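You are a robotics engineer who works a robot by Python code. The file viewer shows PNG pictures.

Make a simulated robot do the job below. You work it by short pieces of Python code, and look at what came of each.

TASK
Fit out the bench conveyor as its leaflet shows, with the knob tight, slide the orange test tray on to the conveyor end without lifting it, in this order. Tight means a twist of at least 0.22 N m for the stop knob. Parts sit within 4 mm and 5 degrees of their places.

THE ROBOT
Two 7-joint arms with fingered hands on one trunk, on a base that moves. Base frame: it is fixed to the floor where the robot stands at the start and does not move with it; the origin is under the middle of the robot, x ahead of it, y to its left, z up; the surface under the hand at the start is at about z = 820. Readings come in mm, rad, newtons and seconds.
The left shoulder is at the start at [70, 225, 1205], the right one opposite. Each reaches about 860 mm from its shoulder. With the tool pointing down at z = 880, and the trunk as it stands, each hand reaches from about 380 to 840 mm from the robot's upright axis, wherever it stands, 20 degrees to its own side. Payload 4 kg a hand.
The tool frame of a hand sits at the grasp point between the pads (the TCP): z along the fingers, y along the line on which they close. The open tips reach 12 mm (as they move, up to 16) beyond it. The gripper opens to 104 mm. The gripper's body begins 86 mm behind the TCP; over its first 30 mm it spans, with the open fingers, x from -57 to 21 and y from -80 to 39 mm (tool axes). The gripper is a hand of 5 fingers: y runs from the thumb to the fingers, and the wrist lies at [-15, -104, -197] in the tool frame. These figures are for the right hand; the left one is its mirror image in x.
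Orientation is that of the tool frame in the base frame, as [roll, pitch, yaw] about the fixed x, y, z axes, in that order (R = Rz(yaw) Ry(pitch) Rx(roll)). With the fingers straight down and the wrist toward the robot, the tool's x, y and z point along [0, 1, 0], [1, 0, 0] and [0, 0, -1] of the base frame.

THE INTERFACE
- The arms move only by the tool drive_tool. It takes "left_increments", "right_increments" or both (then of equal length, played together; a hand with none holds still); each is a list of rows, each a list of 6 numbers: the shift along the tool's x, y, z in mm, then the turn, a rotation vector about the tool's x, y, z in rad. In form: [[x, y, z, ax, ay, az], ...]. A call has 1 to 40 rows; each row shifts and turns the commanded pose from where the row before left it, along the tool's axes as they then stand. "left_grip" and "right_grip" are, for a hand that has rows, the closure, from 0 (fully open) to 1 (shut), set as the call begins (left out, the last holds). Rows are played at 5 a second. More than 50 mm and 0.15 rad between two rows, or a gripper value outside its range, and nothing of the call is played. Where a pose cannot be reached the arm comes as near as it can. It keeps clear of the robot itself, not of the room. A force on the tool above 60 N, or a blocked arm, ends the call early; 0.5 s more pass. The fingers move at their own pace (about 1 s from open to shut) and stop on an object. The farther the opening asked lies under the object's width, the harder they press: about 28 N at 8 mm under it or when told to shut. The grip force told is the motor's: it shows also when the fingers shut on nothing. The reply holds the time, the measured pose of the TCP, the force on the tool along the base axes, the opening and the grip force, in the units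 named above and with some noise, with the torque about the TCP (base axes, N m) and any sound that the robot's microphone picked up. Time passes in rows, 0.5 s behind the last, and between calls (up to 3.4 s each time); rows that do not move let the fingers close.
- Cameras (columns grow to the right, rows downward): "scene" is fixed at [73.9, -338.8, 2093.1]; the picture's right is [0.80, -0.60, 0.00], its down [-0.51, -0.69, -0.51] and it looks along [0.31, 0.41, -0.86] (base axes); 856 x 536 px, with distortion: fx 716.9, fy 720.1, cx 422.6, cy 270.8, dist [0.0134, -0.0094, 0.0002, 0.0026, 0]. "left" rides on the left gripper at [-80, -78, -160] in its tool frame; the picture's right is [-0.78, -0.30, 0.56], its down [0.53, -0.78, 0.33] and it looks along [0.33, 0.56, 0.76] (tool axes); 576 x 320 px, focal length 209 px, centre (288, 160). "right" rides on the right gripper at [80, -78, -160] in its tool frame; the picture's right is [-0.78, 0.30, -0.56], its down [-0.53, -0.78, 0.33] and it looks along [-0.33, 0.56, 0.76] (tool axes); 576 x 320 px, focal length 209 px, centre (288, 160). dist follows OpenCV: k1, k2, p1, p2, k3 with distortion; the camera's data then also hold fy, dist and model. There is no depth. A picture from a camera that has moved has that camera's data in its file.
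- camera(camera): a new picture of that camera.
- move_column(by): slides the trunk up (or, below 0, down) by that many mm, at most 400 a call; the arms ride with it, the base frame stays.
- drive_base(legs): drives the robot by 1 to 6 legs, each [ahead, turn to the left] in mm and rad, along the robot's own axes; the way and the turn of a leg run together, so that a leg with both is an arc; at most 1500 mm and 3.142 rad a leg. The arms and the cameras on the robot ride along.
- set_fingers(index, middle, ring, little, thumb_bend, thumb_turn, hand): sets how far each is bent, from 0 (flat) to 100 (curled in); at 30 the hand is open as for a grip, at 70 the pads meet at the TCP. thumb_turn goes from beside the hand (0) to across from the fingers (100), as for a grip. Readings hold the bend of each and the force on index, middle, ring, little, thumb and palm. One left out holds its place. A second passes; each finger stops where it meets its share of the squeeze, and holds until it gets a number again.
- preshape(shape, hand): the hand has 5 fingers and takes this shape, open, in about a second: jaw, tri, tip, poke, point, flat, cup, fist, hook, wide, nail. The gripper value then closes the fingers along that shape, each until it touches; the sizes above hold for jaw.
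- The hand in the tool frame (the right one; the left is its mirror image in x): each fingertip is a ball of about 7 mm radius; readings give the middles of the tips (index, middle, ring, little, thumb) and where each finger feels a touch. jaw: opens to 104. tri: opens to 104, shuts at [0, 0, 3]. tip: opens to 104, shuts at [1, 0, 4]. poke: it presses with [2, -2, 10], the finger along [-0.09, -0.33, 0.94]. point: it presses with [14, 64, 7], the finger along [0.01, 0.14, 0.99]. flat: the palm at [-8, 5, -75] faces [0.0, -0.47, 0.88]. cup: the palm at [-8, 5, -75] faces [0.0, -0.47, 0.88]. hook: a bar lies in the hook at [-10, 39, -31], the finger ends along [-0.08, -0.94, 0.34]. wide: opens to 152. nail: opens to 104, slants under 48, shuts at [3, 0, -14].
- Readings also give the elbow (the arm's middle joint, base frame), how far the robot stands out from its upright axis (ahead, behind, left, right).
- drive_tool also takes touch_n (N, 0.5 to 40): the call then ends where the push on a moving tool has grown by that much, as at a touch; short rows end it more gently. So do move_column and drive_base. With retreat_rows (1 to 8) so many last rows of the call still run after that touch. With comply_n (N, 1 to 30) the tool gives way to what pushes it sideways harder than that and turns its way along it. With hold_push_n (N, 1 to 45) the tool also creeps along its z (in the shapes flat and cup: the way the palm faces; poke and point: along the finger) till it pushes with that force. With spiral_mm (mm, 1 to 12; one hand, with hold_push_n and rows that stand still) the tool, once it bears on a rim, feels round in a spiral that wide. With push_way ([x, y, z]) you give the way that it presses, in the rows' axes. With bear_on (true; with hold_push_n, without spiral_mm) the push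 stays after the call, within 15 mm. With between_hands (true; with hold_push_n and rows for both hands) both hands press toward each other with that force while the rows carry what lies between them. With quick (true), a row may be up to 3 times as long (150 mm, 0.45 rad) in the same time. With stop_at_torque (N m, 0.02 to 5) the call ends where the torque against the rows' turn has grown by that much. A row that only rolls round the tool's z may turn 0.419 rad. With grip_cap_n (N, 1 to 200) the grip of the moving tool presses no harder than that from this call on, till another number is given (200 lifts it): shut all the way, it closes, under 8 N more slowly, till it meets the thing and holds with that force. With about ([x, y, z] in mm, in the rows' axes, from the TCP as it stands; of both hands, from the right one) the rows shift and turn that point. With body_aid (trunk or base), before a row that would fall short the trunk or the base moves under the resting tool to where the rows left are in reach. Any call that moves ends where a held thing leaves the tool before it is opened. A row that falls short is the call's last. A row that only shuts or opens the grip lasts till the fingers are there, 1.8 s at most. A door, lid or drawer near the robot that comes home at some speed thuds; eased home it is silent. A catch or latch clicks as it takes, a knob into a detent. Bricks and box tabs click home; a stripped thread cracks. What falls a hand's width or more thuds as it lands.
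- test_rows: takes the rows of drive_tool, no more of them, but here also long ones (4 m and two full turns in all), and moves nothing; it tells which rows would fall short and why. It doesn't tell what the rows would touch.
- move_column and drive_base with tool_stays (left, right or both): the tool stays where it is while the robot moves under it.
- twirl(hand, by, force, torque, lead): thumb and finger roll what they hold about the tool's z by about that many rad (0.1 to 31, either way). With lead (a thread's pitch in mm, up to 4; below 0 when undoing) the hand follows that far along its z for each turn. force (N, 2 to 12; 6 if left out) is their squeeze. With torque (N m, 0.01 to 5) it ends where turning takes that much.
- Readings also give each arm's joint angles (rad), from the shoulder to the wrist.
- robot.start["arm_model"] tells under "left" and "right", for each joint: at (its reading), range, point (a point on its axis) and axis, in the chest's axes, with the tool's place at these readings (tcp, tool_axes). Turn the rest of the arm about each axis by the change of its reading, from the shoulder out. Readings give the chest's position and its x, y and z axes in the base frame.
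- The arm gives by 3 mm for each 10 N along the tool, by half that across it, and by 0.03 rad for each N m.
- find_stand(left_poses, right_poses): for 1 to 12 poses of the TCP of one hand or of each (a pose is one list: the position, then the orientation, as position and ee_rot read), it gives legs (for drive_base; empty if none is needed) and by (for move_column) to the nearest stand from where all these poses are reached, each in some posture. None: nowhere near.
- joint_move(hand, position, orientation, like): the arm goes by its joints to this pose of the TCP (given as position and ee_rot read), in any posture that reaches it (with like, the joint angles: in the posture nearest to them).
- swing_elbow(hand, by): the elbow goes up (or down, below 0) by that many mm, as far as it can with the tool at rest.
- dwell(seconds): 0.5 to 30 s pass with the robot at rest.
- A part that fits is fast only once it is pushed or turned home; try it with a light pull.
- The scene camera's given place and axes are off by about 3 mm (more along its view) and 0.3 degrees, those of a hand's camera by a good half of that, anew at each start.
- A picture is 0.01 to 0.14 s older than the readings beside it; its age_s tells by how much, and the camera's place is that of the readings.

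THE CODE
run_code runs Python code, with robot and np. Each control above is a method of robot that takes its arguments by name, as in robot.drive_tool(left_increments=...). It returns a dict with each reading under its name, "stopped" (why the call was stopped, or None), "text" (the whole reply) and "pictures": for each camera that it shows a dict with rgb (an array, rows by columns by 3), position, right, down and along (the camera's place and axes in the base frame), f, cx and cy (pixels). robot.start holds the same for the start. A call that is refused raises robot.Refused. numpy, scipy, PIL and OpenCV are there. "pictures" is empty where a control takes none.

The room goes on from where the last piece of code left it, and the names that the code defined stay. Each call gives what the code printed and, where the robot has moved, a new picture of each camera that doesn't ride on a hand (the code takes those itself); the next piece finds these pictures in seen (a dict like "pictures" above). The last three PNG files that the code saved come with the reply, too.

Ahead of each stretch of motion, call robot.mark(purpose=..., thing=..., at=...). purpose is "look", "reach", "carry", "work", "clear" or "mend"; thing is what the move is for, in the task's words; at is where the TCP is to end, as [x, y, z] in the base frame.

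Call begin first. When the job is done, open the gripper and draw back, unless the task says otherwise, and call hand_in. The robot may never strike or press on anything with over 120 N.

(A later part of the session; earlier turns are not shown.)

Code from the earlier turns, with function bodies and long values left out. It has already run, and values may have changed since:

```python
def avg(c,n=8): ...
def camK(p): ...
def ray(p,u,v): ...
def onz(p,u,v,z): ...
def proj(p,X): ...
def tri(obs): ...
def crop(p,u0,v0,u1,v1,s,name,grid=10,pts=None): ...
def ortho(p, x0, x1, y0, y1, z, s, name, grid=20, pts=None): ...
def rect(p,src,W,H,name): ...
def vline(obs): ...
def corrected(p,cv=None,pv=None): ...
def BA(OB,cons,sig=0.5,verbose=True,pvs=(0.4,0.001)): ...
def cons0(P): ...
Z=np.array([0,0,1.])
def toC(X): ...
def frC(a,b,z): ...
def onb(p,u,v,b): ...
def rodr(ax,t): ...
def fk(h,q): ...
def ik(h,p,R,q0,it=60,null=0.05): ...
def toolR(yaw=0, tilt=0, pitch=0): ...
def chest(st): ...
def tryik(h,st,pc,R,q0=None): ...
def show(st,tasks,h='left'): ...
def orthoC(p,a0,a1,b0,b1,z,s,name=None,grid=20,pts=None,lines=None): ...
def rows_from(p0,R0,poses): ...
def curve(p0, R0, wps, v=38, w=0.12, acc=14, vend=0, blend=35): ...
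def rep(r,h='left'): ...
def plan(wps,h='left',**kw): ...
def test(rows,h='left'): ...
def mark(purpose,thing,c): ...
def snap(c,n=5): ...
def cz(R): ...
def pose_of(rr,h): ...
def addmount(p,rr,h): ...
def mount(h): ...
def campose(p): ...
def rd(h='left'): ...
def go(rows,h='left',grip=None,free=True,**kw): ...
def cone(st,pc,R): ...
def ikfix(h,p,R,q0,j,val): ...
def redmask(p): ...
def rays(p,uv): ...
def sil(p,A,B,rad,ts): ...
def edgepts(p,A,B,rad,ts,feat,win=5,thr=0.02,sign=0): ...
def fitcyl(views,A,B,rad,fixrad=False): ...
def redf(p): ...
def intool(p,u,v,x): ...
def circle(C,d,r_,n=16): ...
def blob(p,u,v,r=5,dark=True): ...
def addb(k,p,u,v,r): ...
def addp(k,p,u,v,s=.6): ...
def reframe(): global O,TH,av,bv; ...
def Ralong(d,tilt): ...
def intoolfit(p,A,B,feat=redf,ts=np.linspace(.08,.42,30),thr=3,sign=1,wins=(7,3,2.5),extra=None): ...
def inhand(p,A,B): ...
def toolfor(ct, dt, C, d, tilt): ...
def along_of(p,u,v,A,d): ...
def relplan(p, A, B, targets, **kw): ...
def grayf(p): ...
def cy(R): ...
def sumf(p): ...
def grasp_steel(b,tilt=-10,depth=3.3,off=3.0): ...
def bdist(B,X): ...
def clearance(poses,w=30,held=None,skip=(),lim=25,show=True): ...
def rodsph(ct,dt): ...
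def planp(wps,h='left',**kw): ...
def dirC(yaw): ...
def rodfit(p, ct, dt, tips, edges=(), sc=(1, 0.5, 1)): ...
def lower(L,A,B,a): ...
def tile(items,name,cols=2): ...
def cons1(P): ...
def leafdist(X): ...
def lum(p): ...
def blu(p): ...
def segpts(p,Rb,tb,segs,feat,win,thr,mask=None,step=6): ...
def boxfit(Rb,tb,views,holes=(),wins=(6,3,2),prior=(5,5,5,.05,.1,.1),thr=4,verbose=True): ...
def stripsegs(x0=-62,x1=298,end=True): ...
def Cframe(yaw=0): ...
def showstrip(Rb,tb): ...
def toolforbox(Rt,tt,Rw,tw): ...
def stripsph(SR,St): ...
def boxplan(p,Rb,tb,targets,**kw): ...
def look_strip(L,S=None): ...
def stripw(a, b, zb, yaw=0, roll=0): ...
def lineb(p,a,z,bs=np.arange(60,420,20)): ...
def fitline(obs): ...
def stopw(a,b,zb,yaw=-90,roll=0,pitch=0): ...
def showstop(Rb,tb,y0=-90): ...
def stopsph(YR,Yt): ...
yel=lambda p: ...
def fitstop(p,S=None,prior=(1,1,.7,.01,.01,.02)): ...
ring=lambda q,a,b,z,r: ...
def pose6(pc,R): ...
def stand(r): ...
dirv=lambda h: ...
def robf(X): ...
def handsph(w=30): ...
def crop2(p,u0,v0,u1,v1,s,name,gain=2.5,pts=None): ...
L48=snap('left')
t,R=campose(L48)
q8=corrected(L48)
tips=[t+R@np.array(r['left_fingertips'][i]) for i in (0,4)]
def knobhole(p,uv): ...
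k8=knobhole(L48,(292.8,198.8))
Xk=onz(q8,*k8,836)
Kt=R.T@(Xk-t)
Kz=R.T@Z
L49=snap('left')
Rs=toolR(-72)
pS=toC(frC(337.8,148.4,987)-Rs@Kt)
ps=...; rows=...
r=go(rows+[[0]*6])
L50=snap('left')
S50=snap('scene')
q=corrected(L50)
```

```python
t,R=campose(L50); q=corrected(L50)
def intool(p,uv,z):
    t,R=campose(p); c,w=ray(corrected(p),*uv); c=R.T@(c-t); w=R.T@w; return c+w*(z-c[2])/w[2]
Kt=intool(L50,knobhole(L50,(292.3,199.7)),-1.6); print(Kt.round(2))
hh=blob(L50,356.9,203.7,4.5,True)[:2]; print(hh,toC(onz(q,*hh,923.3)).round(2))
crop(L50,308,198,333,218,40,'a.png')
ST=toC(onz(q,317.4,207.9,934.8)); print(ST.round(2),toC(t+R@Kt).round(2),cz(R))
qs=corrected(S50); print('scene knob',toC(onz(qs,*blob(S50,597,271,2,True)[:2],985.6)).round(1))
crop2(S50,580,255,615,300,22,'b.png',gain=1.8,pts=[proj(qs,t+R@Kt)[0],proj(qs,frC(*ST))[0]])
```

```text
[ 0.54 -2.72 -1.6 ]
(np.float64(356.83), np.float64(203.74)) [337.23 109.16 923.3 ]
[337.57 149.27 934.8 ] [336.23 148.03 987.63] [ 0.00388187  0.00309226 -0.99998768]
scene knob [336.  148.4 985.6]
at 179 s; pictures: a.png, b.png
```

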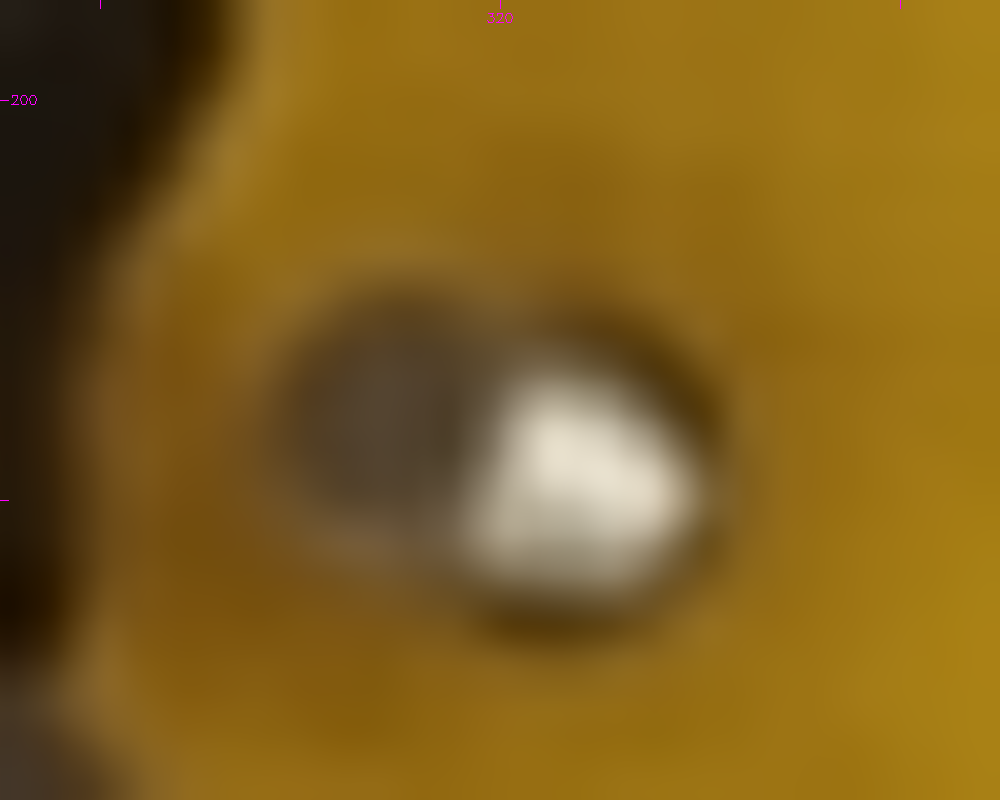

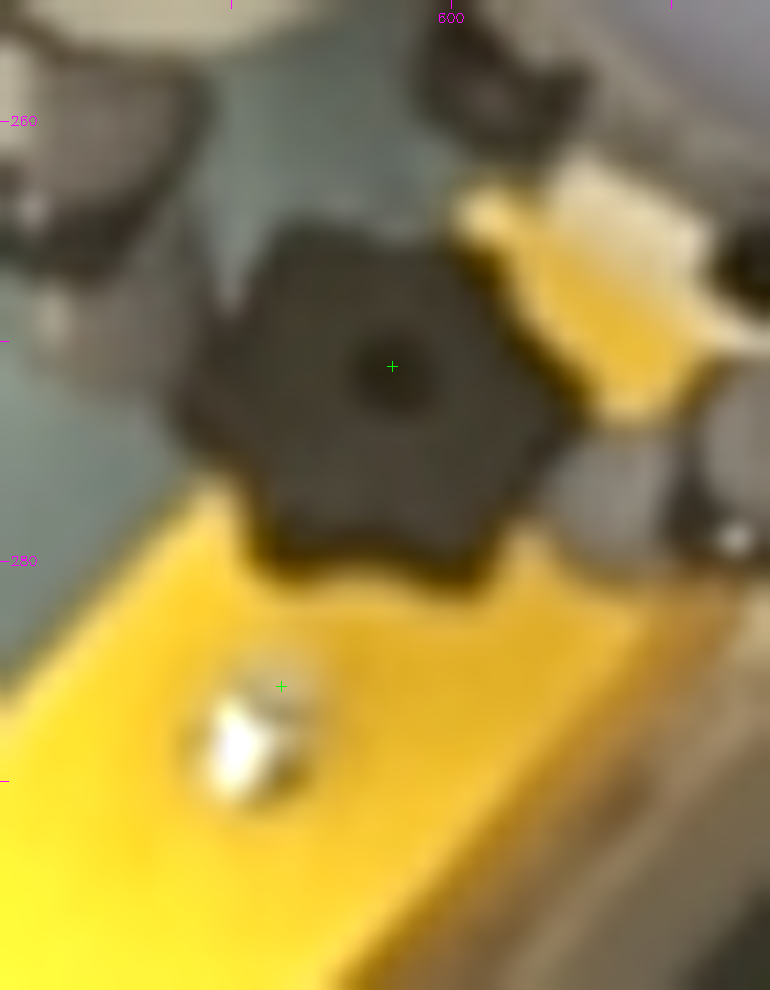

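```python
def knobpose(ztop,a=337.5,b=149.1,Rr=None):
    Rr=Rs if Rr is None else Rr
    return frC(a,b,ztop)-Rr@Kt,Rr
ps=[knobpose(z) for z in (980,971,963,957,953.5,951,949,947,945,943,941,939)]
rows=rows_from(t,R,ps); print(np.round(rows[0],3))
r=go(rows,touch_n=2.0); print(r['left_fingertips'],r['left_touch'])
L51=snap('left'); S51=snap('scene')
t,R=campose(L51); K1=intool(L51,knobhole(L51,(292.3,199.7)),-1.6); print(K1.round(2),toC(t+R@K1).round(2))
q=corrected(L51)
crop2(L51,255,150,365,240,9,'a.png',gain=2,pts=[proj(q,frC(337.2,109.1,923.3))[0]])
crop2(S51,575,262,615,307,22,'b.png',gain=1.8)
```

```text
[ 6.390e-01  1.498e+00  7.652e+00  5.000e-03 -2.000e-03 -7.000e-03]
t 182.4 stop stopped in row 10 (left hand): the force on the tool changed by as much as was asked; the commanded pose now lies on the row's line, as far along as the tool got | C [339.8 148.  943.7] F [0.  0.2 1.1] M [-0.01 -0.02 -0.01] w 24.6 gf 12.0 ff [11.4, 0.1, 0.1, 0.1, 11.7, 0.0] elb [ -66.   64. 1116.] q [0.602, 0.127, -0.819, 1.365, 0.431, -1.073, 0.136]
    ["left joints allow a turn about the tool's z of: [1.396, -0.873]", "stopped in row 10 (left hand): the force on the tool changed by as much as was asked; the commanded pose now lies on the row's line, as far along as the tool got"]
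[[-0.3, 18.0, 3.8], [9.2, -1.3, -59.3], [24.2, -4.0, -66.4], [37.1, -5.2, -69.8], [0.2, -24.2, 3.4]] [[0.3, 13.8, 4.4], None, None, None, [0.4, -18.9, 2.6]]
[ 0.3 -2.7 -1.6] [338.67 147.56 945.21]
at 182 s; pictures: scene, a.png, b.png
```

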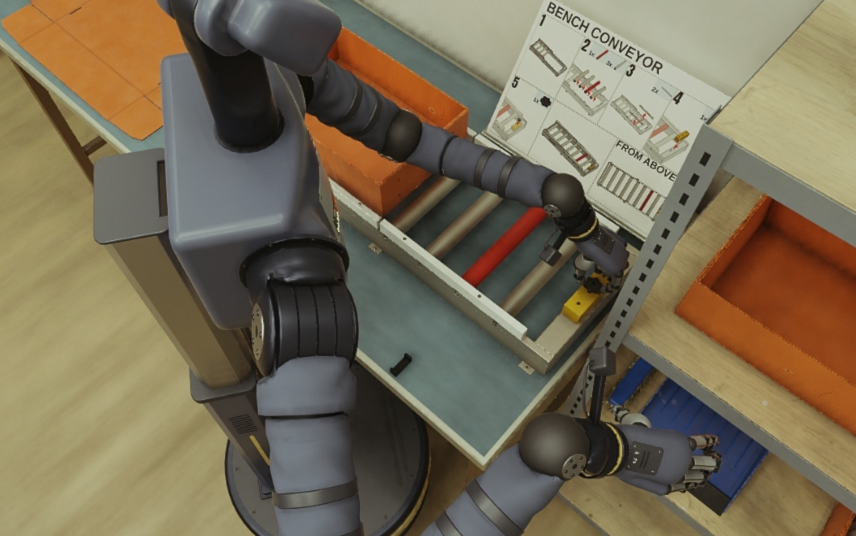

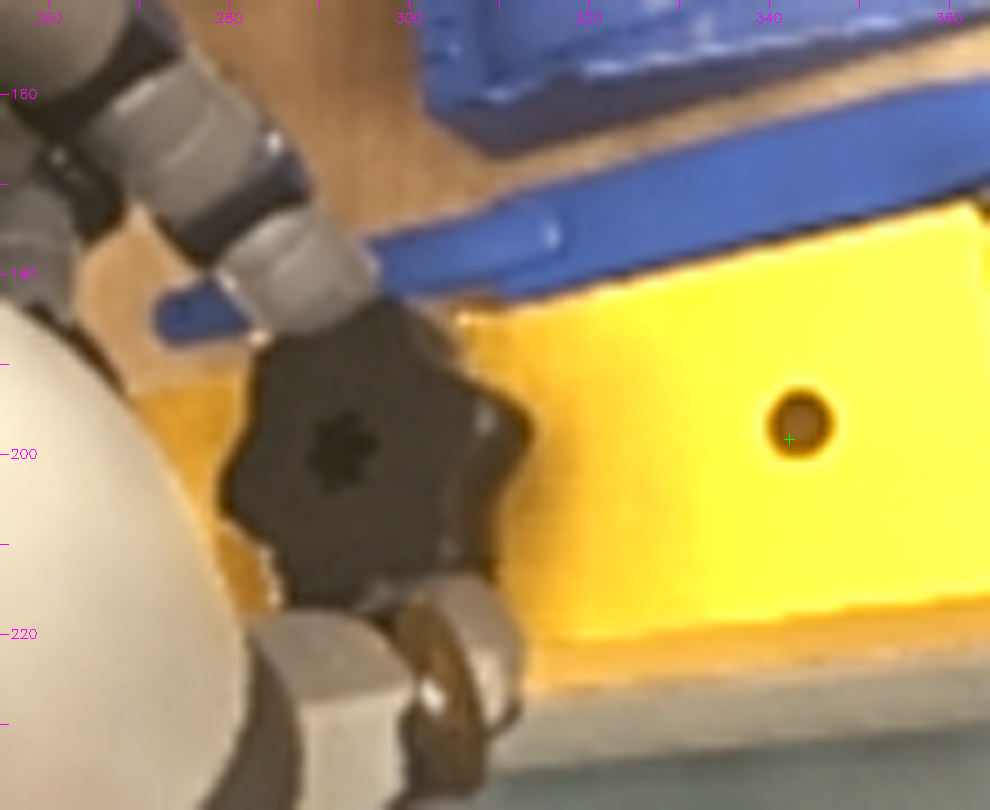

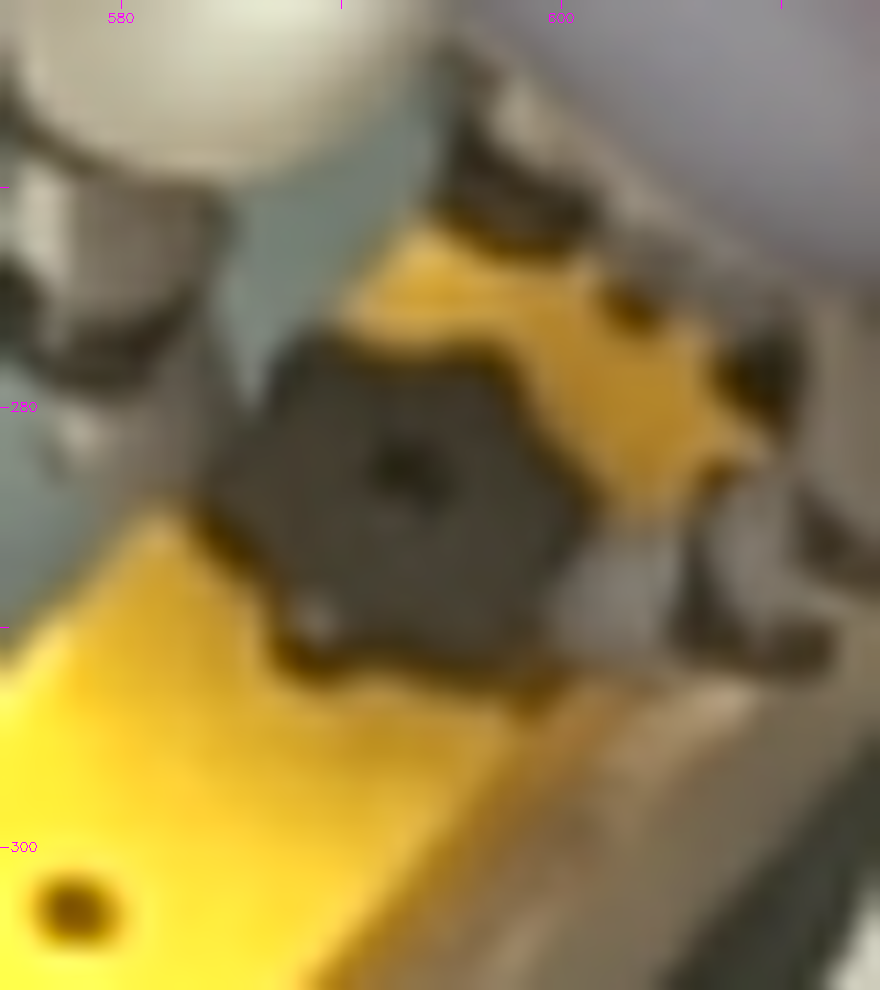

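```python
def knobz(p,S):
    # height of the knob's top from the hand picture, taking the stop's near hole as the reference
    q=corrected(p); uv=proj(q,frC(337.7,108.3,923.3))[0]; hh=blob(p,*uv,5,True)[:2]; hh=blob(p,*hh,5,True)[:2]
    off=toC(onz(q,*hh,923.3))-[337.7,108.3,923.3]; ax=np.array([337.8,148.4,0])+off*[1,1,0]
    t,R=campose(p); uv=proj(q,frC(ax[0],ax[1],t[2]+1))[0]; k=blob(p,*uv,5,True)[:2]; k=blob(p,*k,5,True)[:2]
    zs=np.arange(930,955,.1); d=[np.linalg.norm(proj(q,frC(ax[0],ax[1],z))[0]-k) for z in zs]; i=np.argmin(d)
    at=R.T@(frC(ax[0],ax[1],zs[i])-t)
    print('knob top %.1f'%zs[i],'res %.1f'%d[i],'off',off[:2].round(1),'px',np.round(k,1),'in tool',at.round(1),'scene',np.round(blob(S,592.8,283.5,2.2,True)[:2],2)); return zs[i],at
knobz(L51,S51)
mark('work','stop knob',[338,148.4,937])
r=robot.twirl(hand='left',by=6.3,lead=1.25,torque=0.1,force=6); rep(r,'left'); print(r['left_fingertips'],r['left_touch'])
L52=snap('left'); S52=snap('scene'); knobz(L52,S52)
crop2(L52,255,150,365,240,9,'a.png',gain=2)
crop2(S52,575,262,615,307,22,'b.png',gain=1.8)
```

```text
knob top 944.8 res 0.2 off [ 0.8 -0.5] px [292.4 199.6] in tool [ 0.6 -2.7 -1.2] scene [593.12 282.82]
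t 206.8 stop None | C [340.1 148.6 942.2] F [0.1 0.7 0.4] M [-0.03  0.01  0.  ] w 33.3 gf 0.0 ff [0.0, 0.1, 0.0, 0.0, 0.0, 0.0] elb [ -66.   64. 1116.] q [0.602, 0.126, -0.819, 1.36, 0.433, -1.07, 0.134]
    ['fingers rolled: 6.283', 'strokes: 12']
Traceback (most recent call last):
  File "code114", line 12, in <module>
    r=robot.twirl(hand='left',by=6.3,lead=1.25,torque=0.1,force=6); rep(r,'left'); print(r['left_fingertips'],r['left_touch'])
                                                                                                              ~^^^^^^^^^^^^^^
KeyError: 'left_touch'
at 207 s; pictures: scene
```

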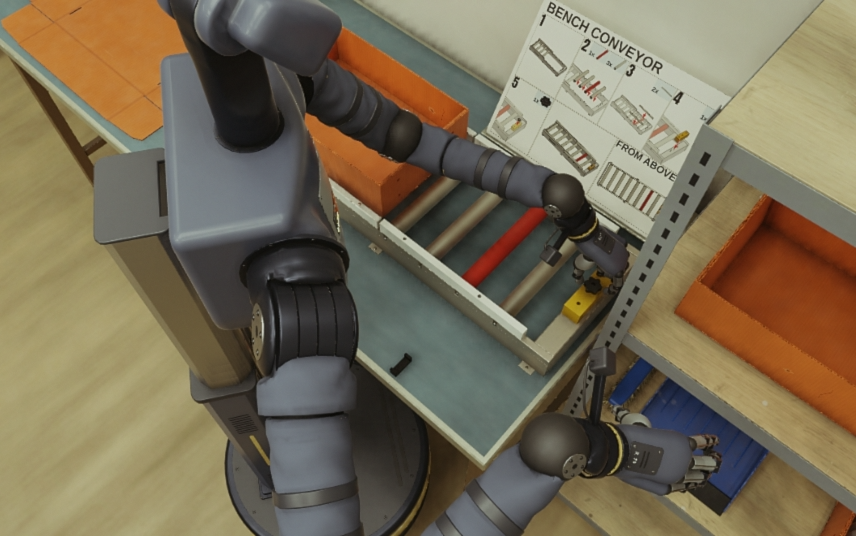

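```python
print(r['text'])
L52=snap('left'); S52=snap('scene'); knobz(L52,S52)
crop2(L52,255,150,365,240,9,'a.png',gain=2)
crop2(S52,575,262,615,307,22,'b.png',gain=1.8)
```

```text
time: 206.8
left_position: [716.4, -6.8, 942.2]
left_ee_rot: [-3.135, 0.001, 0.513]
left_force: [0.7, 0.0, 0.4]
left_moment: [0.0, 0.03, 0.0]
left_width: 33.3
left_grasp_force: 0.0
left_shape: tip
left_bend: [57.0, 96.0, 98.0, 99.0, 56.0, 100.0]
left_finger forces: [0.0, 0.1, 0.0, 0.0, 0.0, 0.0]
left_fingertips: [[-1.2, 24.3, 4.1], [9.3, -3.4, -52.0], [24.9, -5.1, -58.7], [37.5, -6.0, -64.9], [1.0, -27.8, 3.2]]
left_joint angles: [0.602, 0.126, -0.819, 1.36, 0.433, -1.07, 0.134]
left_elbow: [553.8, 374.8, 1115.6]
right_position: [498.9, -285.8, 1199.5]
right_ee_rot: [2.976, -0.637, 0.589]
right_force: [0.5, 0.4, -0.1]
right_moment: [-0.04, -0.01, -0.01]
right_width: 103.7
right_grasp_force: 0.1
right_shape: jaw
right_bend: [30.0, 30.0, 30.0, 30.0, 30.0, 97.0]
right_finger forces: [0.0, 0.0, 0.0, 0.1, 0.0, 0.0]
right_fingertips: [[6.0, 58.0, 3.0], [-10.5, 58.1, 3.5], [-28.6, 59.0, -0.1], [-42.9, 55.9, -18.8], [0.6, -59.5, 3.1]]
right_joint angles: [-0.353, 1.119, 0.428, 2.299, -2.407, 1.038, -1.723]
right_elbow: [27.5, -243.9, 1244.8]
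trunk travel left (down, up): [-875.0, 65.0]
robot x, y, heading: [203.3, 248.8, -0.418]
stands out: [629.0, 270.0, 328.0, 604.0]
chest position: [204.3, 251.1, 1380.1]
chest axes: [[0.914, -0.4058, -0.0001], [0.4058, 0.914, 0.0001], [0.0, -0.0001, 1.0]]
fingers rolled: 6.283
strokes: 12
knob top 942.7 res 0.3 off [ 0.5 -0.2] px [293.2 200. ] in tool [-0.2 -3.6 -1.7] scene [593.   283.26]
at 207 s; pictures: a.png, b.png
```

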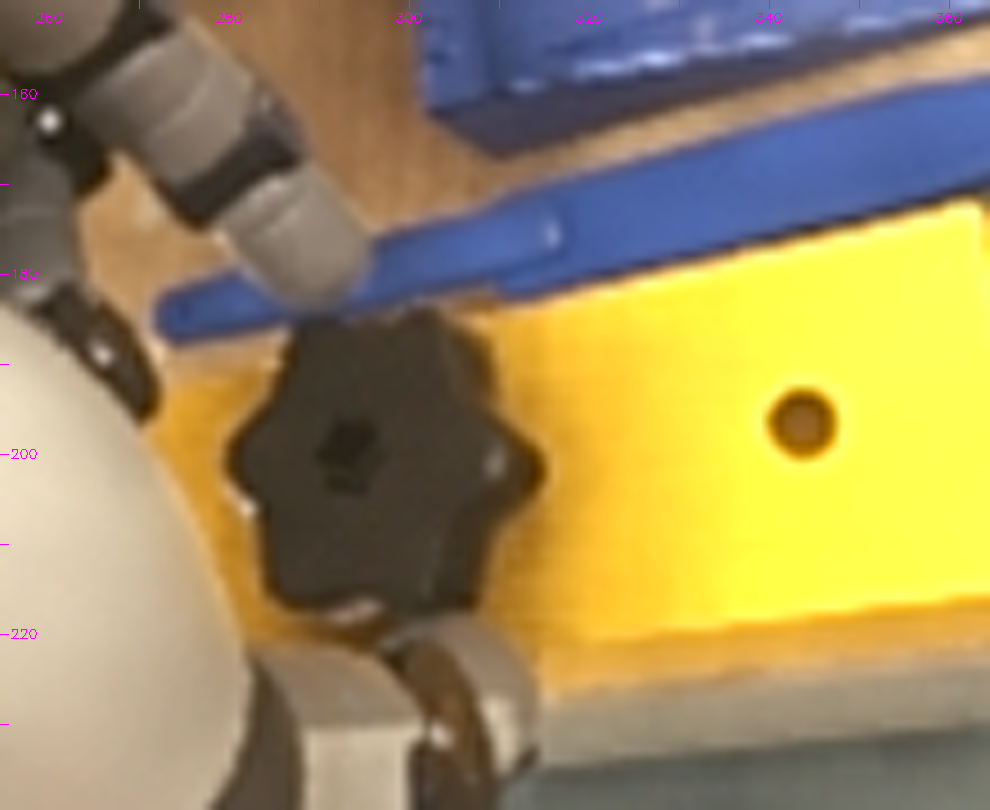

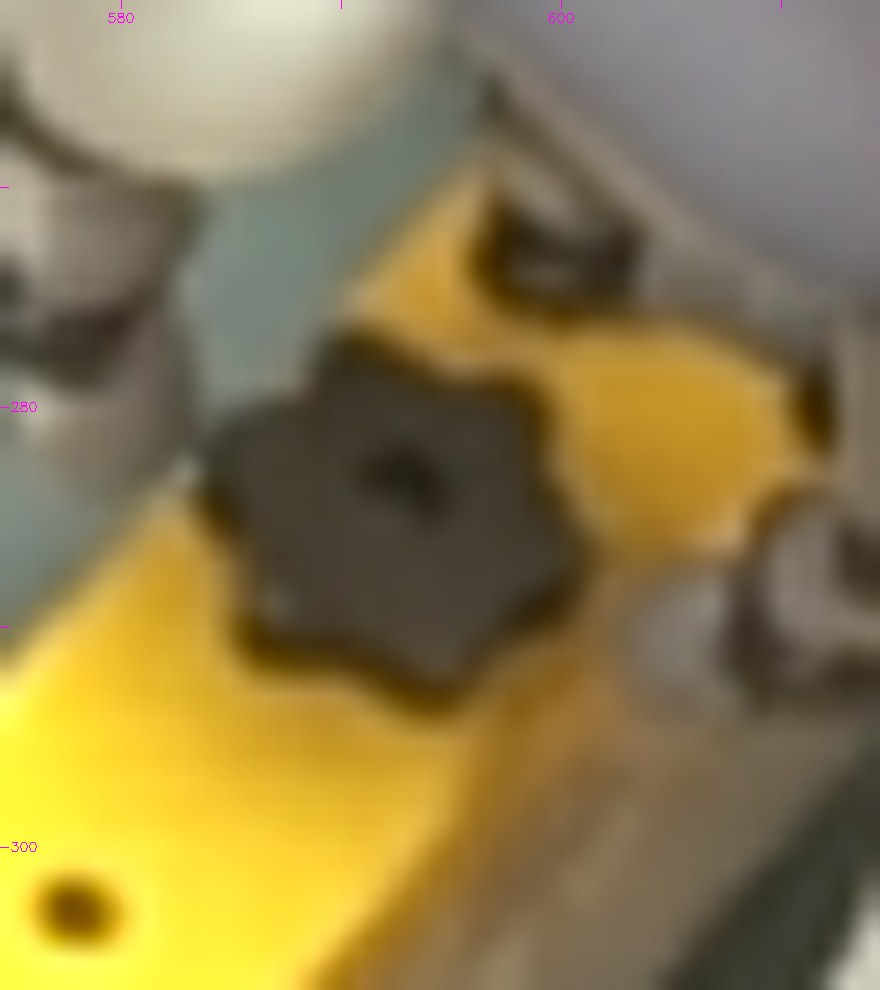

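```python
r=go([[0,-2.7,0,0,0,0]],free=False)
r=robot.twirl(hand='left',by=25,lead=1.4,torque=0.32,force=6); rep(r,'left'); print(r['left_fingertips'])
L53=snap('left'); S53=snap('scene'); knobz(L53,S53)
crop2(L53,255,150,365,240,9,'a.png',gain=2)
crop2(S53,575,262,615,307,22,'b.png',gain=1.8)
```

```text
t 208.0 stop None | C [337.6 148.  941.4] F [ 0.8 -0.2  0.4] M [-0.03  0.02 -0.02] w 33.6 gf 0.0 ff [0.0, 0.0, 0.0, 0.0, 0.0, 0.0] elb [ -68.   62. 1117.] q [0.597, 0.133, -0.817, 1.37, 0.433, -1.072, 0.136]
    ["left joints allow a turn about the tool's z of: [1.396, -0.873]"]
t 290.3 stop None | C [330.9 145.5 940.5] F [0.7 0.7 0.3] M [0.   0.   0.03] w 57.5 gf 0.0 ff [0.1, 0.0, 0.0, 0.0, 0.0, 0.1] elb [ -15.  100. 1173.] q [0.852, 0.077, -0.86, 0.885, 1.253, -1.257, -1.22]
    ['fingers rolled: 18.762', 'strokes: 26']
[[-0.2, 35.8, 3.5], [9.4, -4.0, -48.2], [25.7, -6.7, -55.8], [35.4, -7.5, -61.8], [-0.4, -37.1, 3.1]]
knob top 944.2 res 0.9 off [ 1.4 -1.5] px [283.6 196.7] in tool [ 5.8  3.6 -4.3] scene [589.83 283.38]
at 290 s; pictures: scene, a.png, b.png
```

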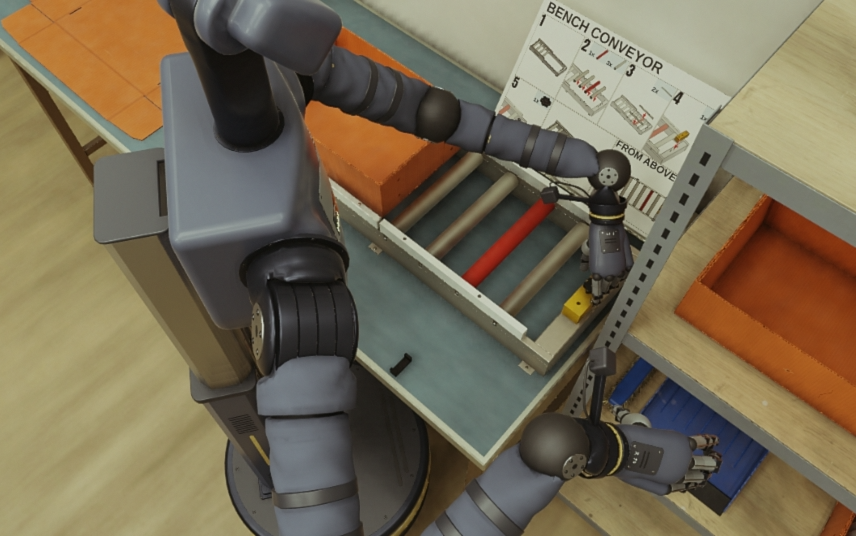

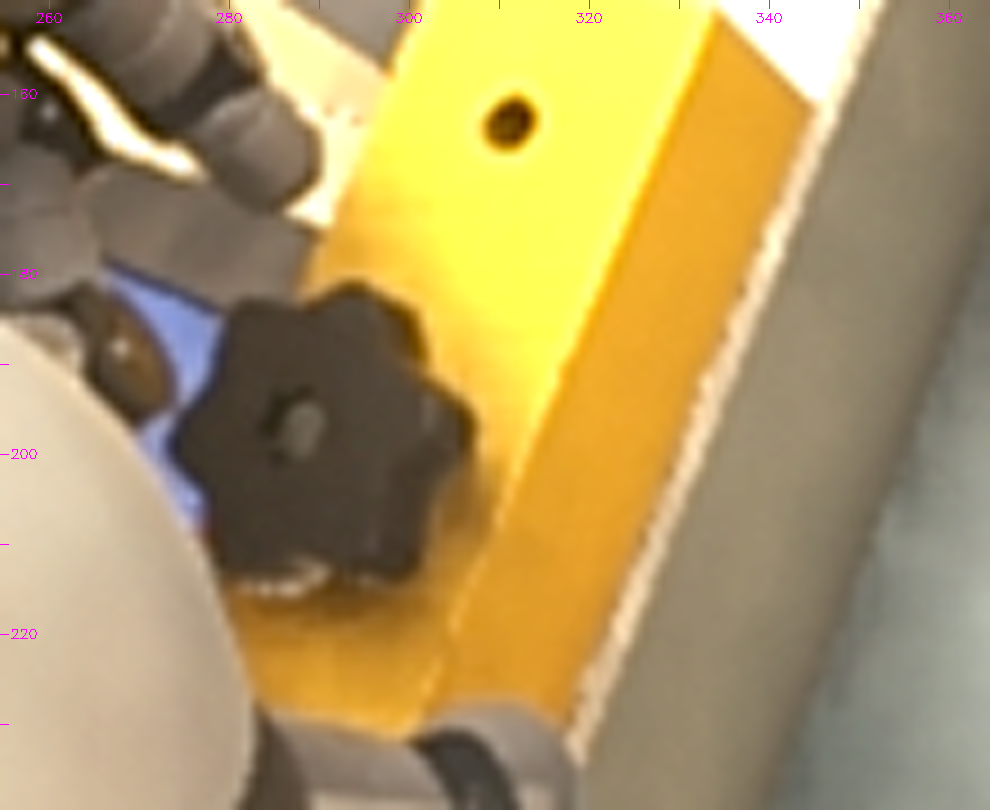

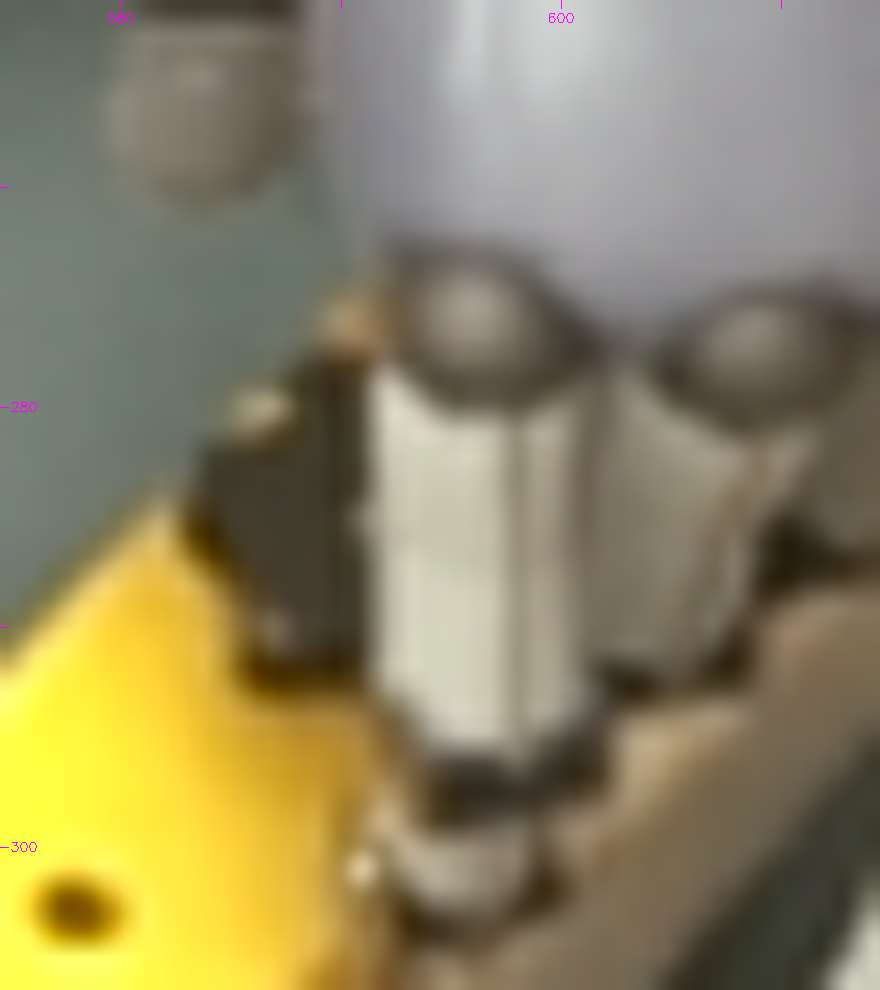

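```python
print(r['text'])
q=corrected(L53); t,R=campose(L53); print(toC(t).round(1),cz(R),cy(R),np.degrees(np.arctan2(-cy(R)[0],cy(R)[1])))
hh=blob(L53,311,163,5,True)[:2]; off=toC(onz(q,*hh,923.3))-[337.7,108.3,923.3]; print(hh,off)
ax=np.array([337.8,148.4])+off[:2]
pp=[proj(q,frC(*ax,z))[0] for z in (923.3,934.8,938.3,942)]; print(np.round(pp,1))
crop2(L53,265,172,320,222,18,'a.png',gain=3,pts=pp)
crop(L53,0,0,576,320,2,'b.png')
R53=snap('right'); crop(R53,0,0,576,320,2,'c.png')
```

```text
time: 290.3
left_position: [711.6, 1.6, 940.5]
left_ee_rot: [-3.135, 0.016, -0.521]
left_force: [0.8, -0.6, 0.3]
left_mean force: [0.23, 0.47, 0.06]
left_moment: [0.0, 0.0, 0.03]
left_width: 57.5
left_grasp_force: 0.0
left_shape: tip
left_bend: [47.0, 93.0, 95.0, 96.0, 48.0, 100.0]
left_finger forces: [0.1, 0.0, 0.0, 0.0, 0.0, 0.1]
left_fingertips: [[-0.2, 35.8, 3.5], [9.4, -4.0, -48.2], [25.7, -6.7, -55.8], [35.4, -7.5, -61.8], [-0.4, -37.1, 3.1]]
left_joint angles: [0.852, 0.077, -0.86, 0.885, 1.253, -1.257, -1.22]
left_elbow: [599.5, 331.7, 1173.4]
right_position: [498.9, -285.9, 1199.5]
right_ee_rot: [2.976, -0.637, 0.589]
right_force: [-0.4, -0.7, -0.4]
right_mean force: [-0.02, 0.05, 0.09]
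right_moment: [0.0, 0.01, 0.0]
right_width: 103.7
right_grasp_force: 0.0
right_shape: jaw
right_bend: [30.0, 30.0, 30.0, 30.0, 30.0, 97.0]
right_finger forces: [0.0, 0.0, 0.0, 0.0, 0.0, 0.0]
right_fingertips: [[6.0, 58.0, 3.0], [-10.5, 58.1, 3.5], [-28.6, 59.0, -0.1], [-42.9, 55.9, -18.8], [0.6, -59.5, 3.1]]
right_joint angles: [-0.354, 1.117, 0.426, 2.299, -2.41, 1.037, -1.723]
right_elbow: [24.6, -244.7, 1245.7]
trunk travel left (down, up): [-875.0, 65.0]
robot x, y, heading: [203.3, 248.8, -0.418]
stands out: [645.0, 270.0, 316.0, 603.0]
chest position: [203.7, 250.3, 1380.1]
chest axes: [[0.914, -0.4058, -0.0001], [0.4058, 0.914, 0.0002], [0.0001, -0.0002, 1.0]]
fingers rolled: 18.762
strokes: 26
[332.6 144.8 940. ] [-0.01306746 -0.00862452 -0.99987742] [ 0.75348689 -0.65744967 -0.00417649] -131.10609508747802
(np.float64(311.24), np.float64(163.3)) [ 1.39877477 -1.53700678  0.        ]
[[295.7 200.1]
 [289.5 197.9]
 [287.5 197.1]
 [285.3 196.3]]
at 290 s; pictures: a.png, b.png, c.png
```

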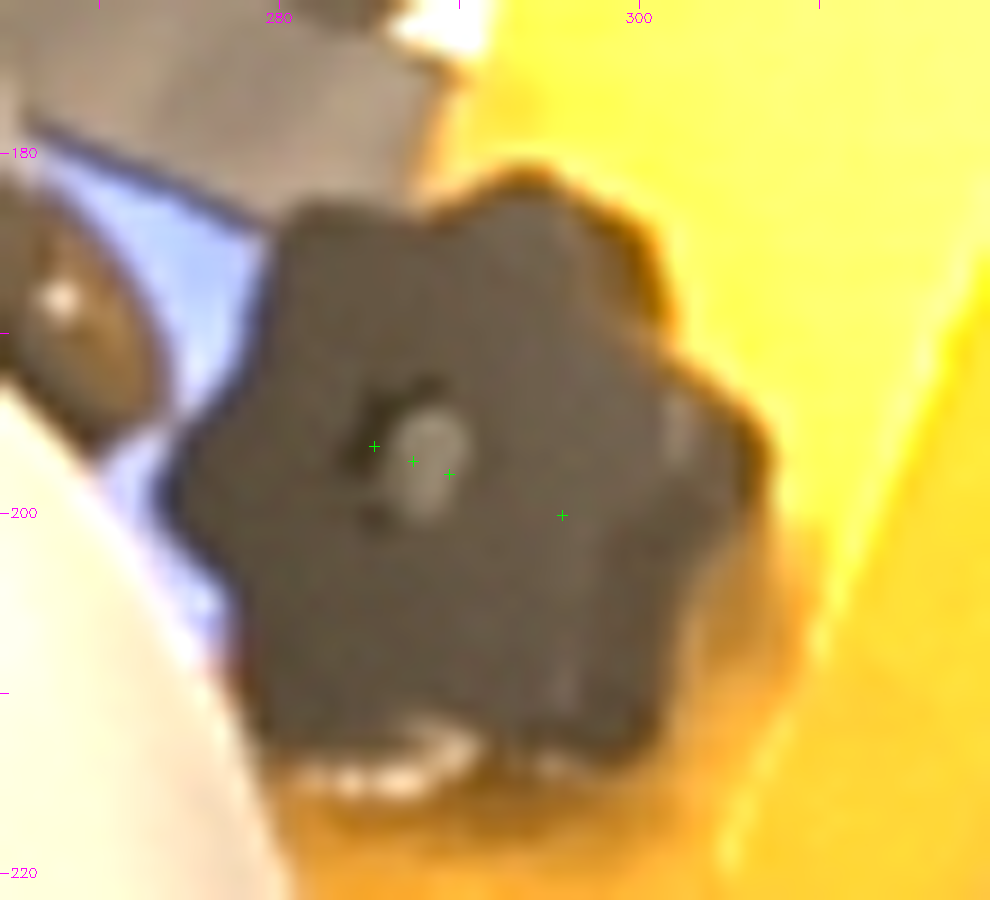

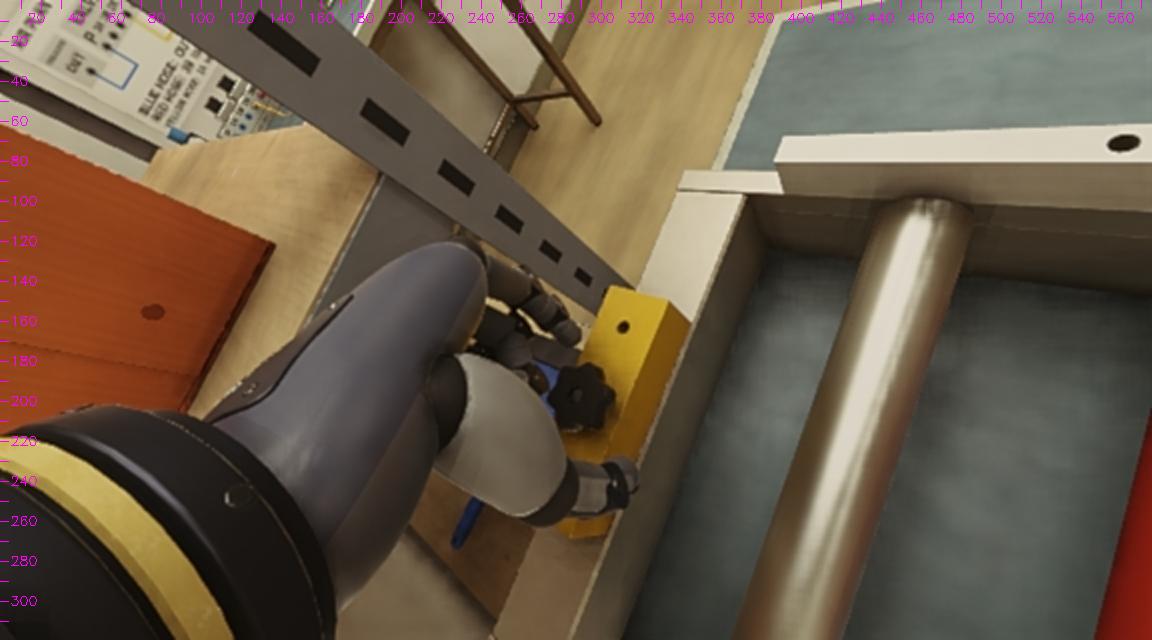

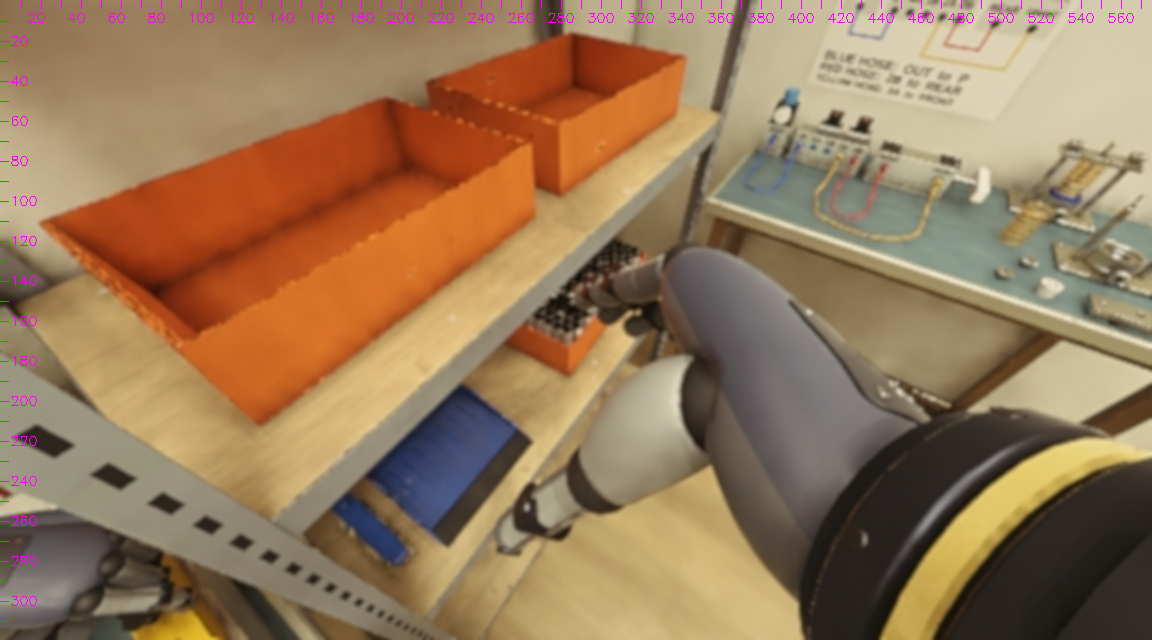

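```python
p0,R0=rd('left')
Rs=toolR(-70)
tgt=frC(338.4,147.9,937.8)
ps=curve(p0,R0,[(tgt,Rs)],v=30,w=.14,acc=16)
rows=rows_from(p0,R0,ps); print(len(rows)); test(rows); clearance(ps,w=50,lim=20)
mark('work','stop knob',toC(tgt))
r=go(rows+[[0]*6],grip=0.54); print(r['left_fingertips'])
L54=snap('left'); S54=snap('scene')
q=corrected(L54); t,R=campose(L54)
uv=proj(q,frC(337.7,108.3,923.3))[0]; hh=blob(L54,*uv,5,True)[:2]; hh=blob(L54,*hh,5,True)[:2]; off=toC(onz(q,*hh,923.3))-[337.7,108.3,923.3]; print(hh,off)
ax=np.array([337.8,148.4])+off[:2]; print('axis in tool',(R.T@(frC(*ax,934.8)-t)).round(1))
pp=[proj(q,frC(*ax,z))[0] for z in (923.3,934.8,938.3,942)]; print(np.round(pp,1))
crop2(L54,265,165,325,228,16,'a.png',gain=3,pts=pp)
crop2(S54,575,262,615,307,22,'b.png',gain=1.8,pts=[proj(corrected(S54),frC(337.6,148.8,z))[0] for z in (934.8,938.3,944.8)])
```

```text
10
10 rows: every row is in reach
left fingertips at the last pose, as now bent (base frame): [[735.0, -35.0, 933.0], [722.0, 4.0, 985.0], [734.0, 15.0, 993.0], [743.0, 22.0, 999.0], [697.0, 28.0, 934.0]]
   ('hand', 'stud') (np.float64(17.2), 1, [0.0, 32.0, 4.0])
   ('hand', 'shelf') (np.float64(16.5), 0, [47.0, 27.0, -78.0])
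   ('hand', 'stop') (np.float64(6.0), 0, [0.0, 32.0, 4.0])
t 292.7 stop None | C [337.2 149.1 937. ] F [-0.3 -0.  -0.5] M [0.02 0.02 0.01] w 48.2 gf 0.1 ff [0.0, 0.0, 0.0, 0.1, 0.1, 0.0] elb [ -68.   56. 1112.] q [0.579, 0.12, -0.799, 1.36, 0.401, -1.059, 0.15]
    ["left joints allow a turn about the tool's z of: [1.396, -0.873]"]
[[0.0, 30.4, 4.4], [8.9, -3.2, -46.7], [25.1, -6.6, -55.0], [35.4, -7.5, -61.8], [0.1, -31.7, 3.1]]
(np.float64(342.63), np.float64(193.77)) [-0.16884561 -0.65848308  0.        ]
axis in tool [-1.6 -1.   2.8]
[[302.3 200.3]
 [296.1 198. ]
 [294.1 197.2]
 [291.9 196.4]]
at 293 s; pictures: scene, a.png, b.png
```

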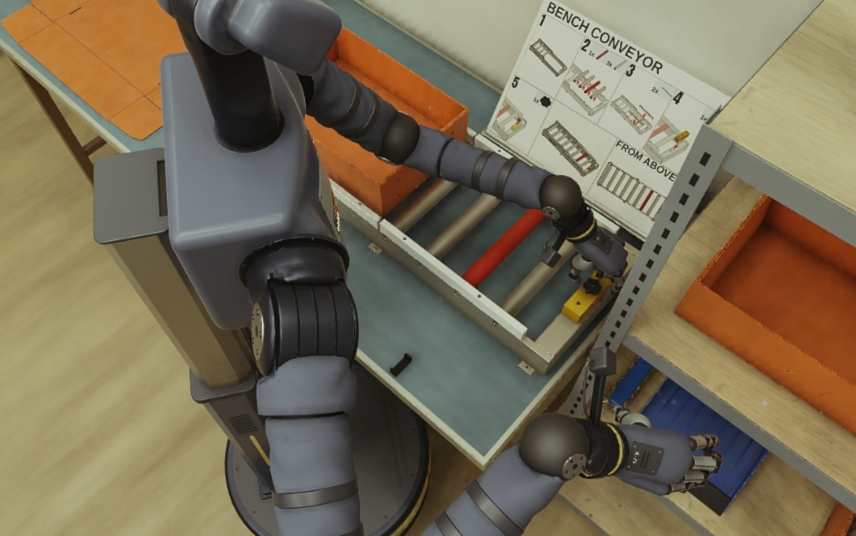

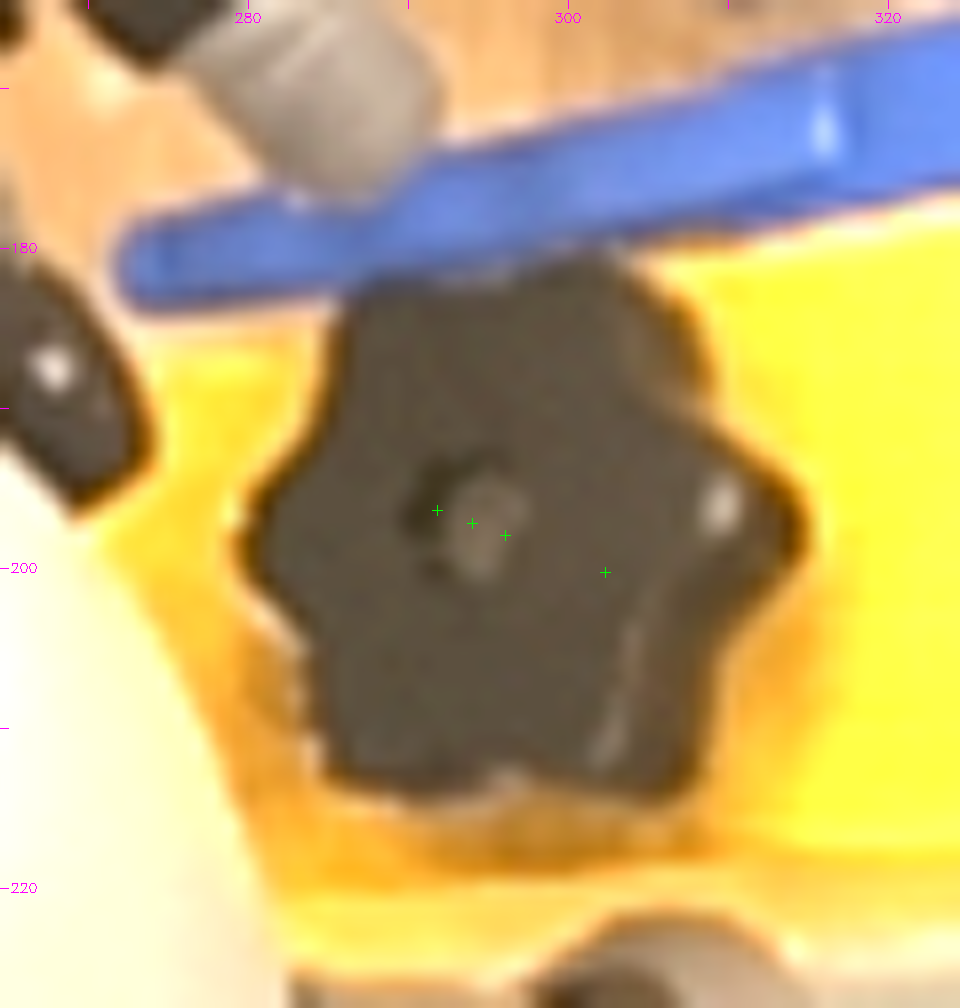

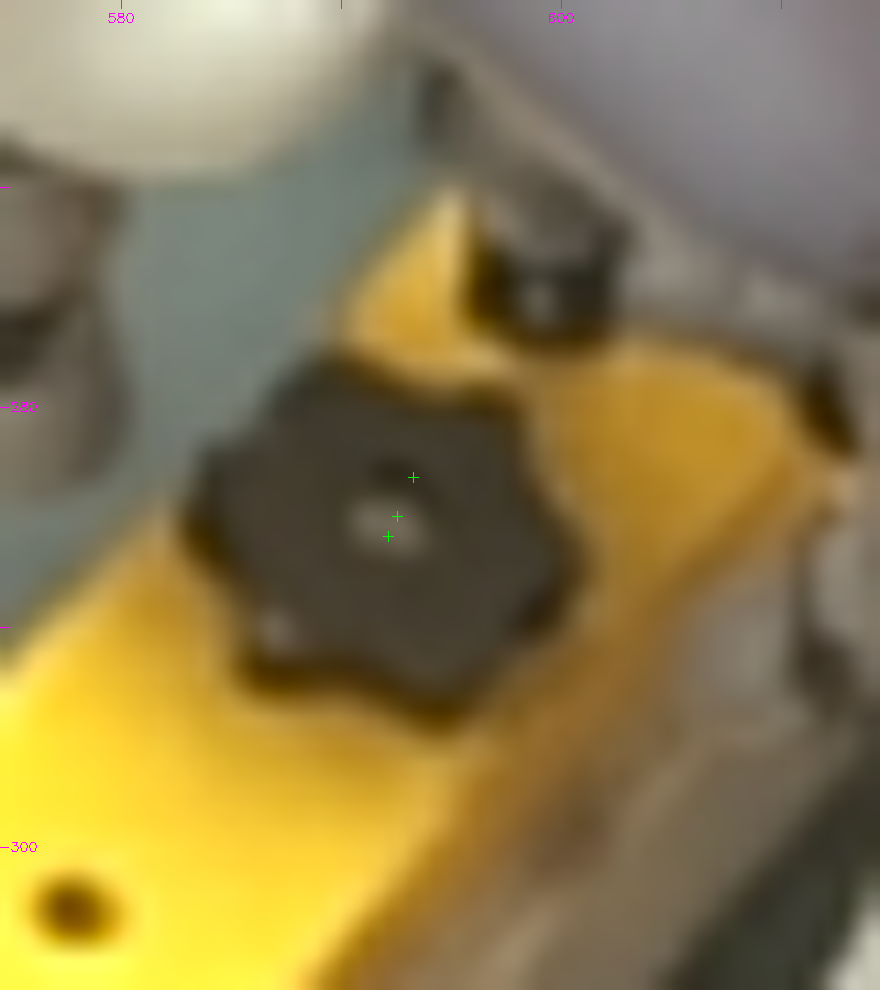

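```python
r=go([[-1.4,-0.3,0,0,0,0]]+[[0]*6]*3,grip=1,grip_cap_n=200,free=False); print(r['left_fingertips'],r.get('left_touch'))
L55=snap('left'); S55=snap('scene')
crop2(L55,255,155,335,240,11,'a.png',gain=3)
r0=r
r=go([[0,0,0,0,0,0.05]]*22,stop_at_torque=0.3,free=False); print(r['left_fingertips'],r.get('left_touch'),r['left_moment'],r['left_ee_rot'],r0['left_ee_rot'])
L56=snap('left'); S56=snap('scene')
crop2(L56,255,155,335,240,11,'b.png',gain=3)
tile([],'c.png') if False else None
crop2(S56,575,262,615,307,22,'c.png',gain=1.8)
```

```text
t 294.0 stop None | C [338.2 148.7 937.5] F [-0.4  0.9  0. ] M [-0.01 -0.01 -0.03] w 30.9 gf 27.6 ff [8.2, 0.0, 0.1, 0.0, 8.5, 0.1] elb [ -68.   56. 1112.] q [0.578, 0.12, -0.801, 1.361, 0.4, -1.061, 0.152]
    ["left joints allow a turn about the tool's z of: [1.396, -0.873]"]
[[-1.0, 20.8, 4.3], [9.3, -3.1, -47.6], [24.9, -7.0, -55.6], [35.4, -7.5, -61.8], [0.0, -23.3, 3.0]] [[0.4, 16.4, 4.0], None, None, None, [-1.3, -17.9, 3.2]]
t 297.4 stop stopped in row 9 (left hand): the torque grew by the amount asked; the commanded pose is now the measured one | C [337.8 148.5 937.6] F [-1.   0.1  0.4] M [ 0.01 -0.01  0.29] w 24.1 gf 27.5 ff [26.3, 0.0, 0.1, 0.0, 27.0, 0.0] elb [ -63.   81. 1137.] q [0.674, 0.166, -0.848, 1.25, 0.803, -1.014, -0.36]
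    ["left joints allow a turn about the tool's z of: [1.047, -1.222]", 'stopped in row 9 (left hand): the torque grew by the amount asked; the commanded pose is now the measured one']
[[-0.3, 19.9, 3.7], [8.4, -1.8, -58.8], [25.5, -5.1, -65.3], [37.0, -6.1, -70.7], [-1.7, -21.1, 2.7]] [[0.0, 15.3, 3.9], None, None, None, [-0.8, -15.8, 2.7]] [-0.01, -0.01, 0.29] [3.139, 0.0, 0.14] [-3.139, 0.007, 0.54]
at 297 s; pictures: scene, a.png, b.png, c.png
```

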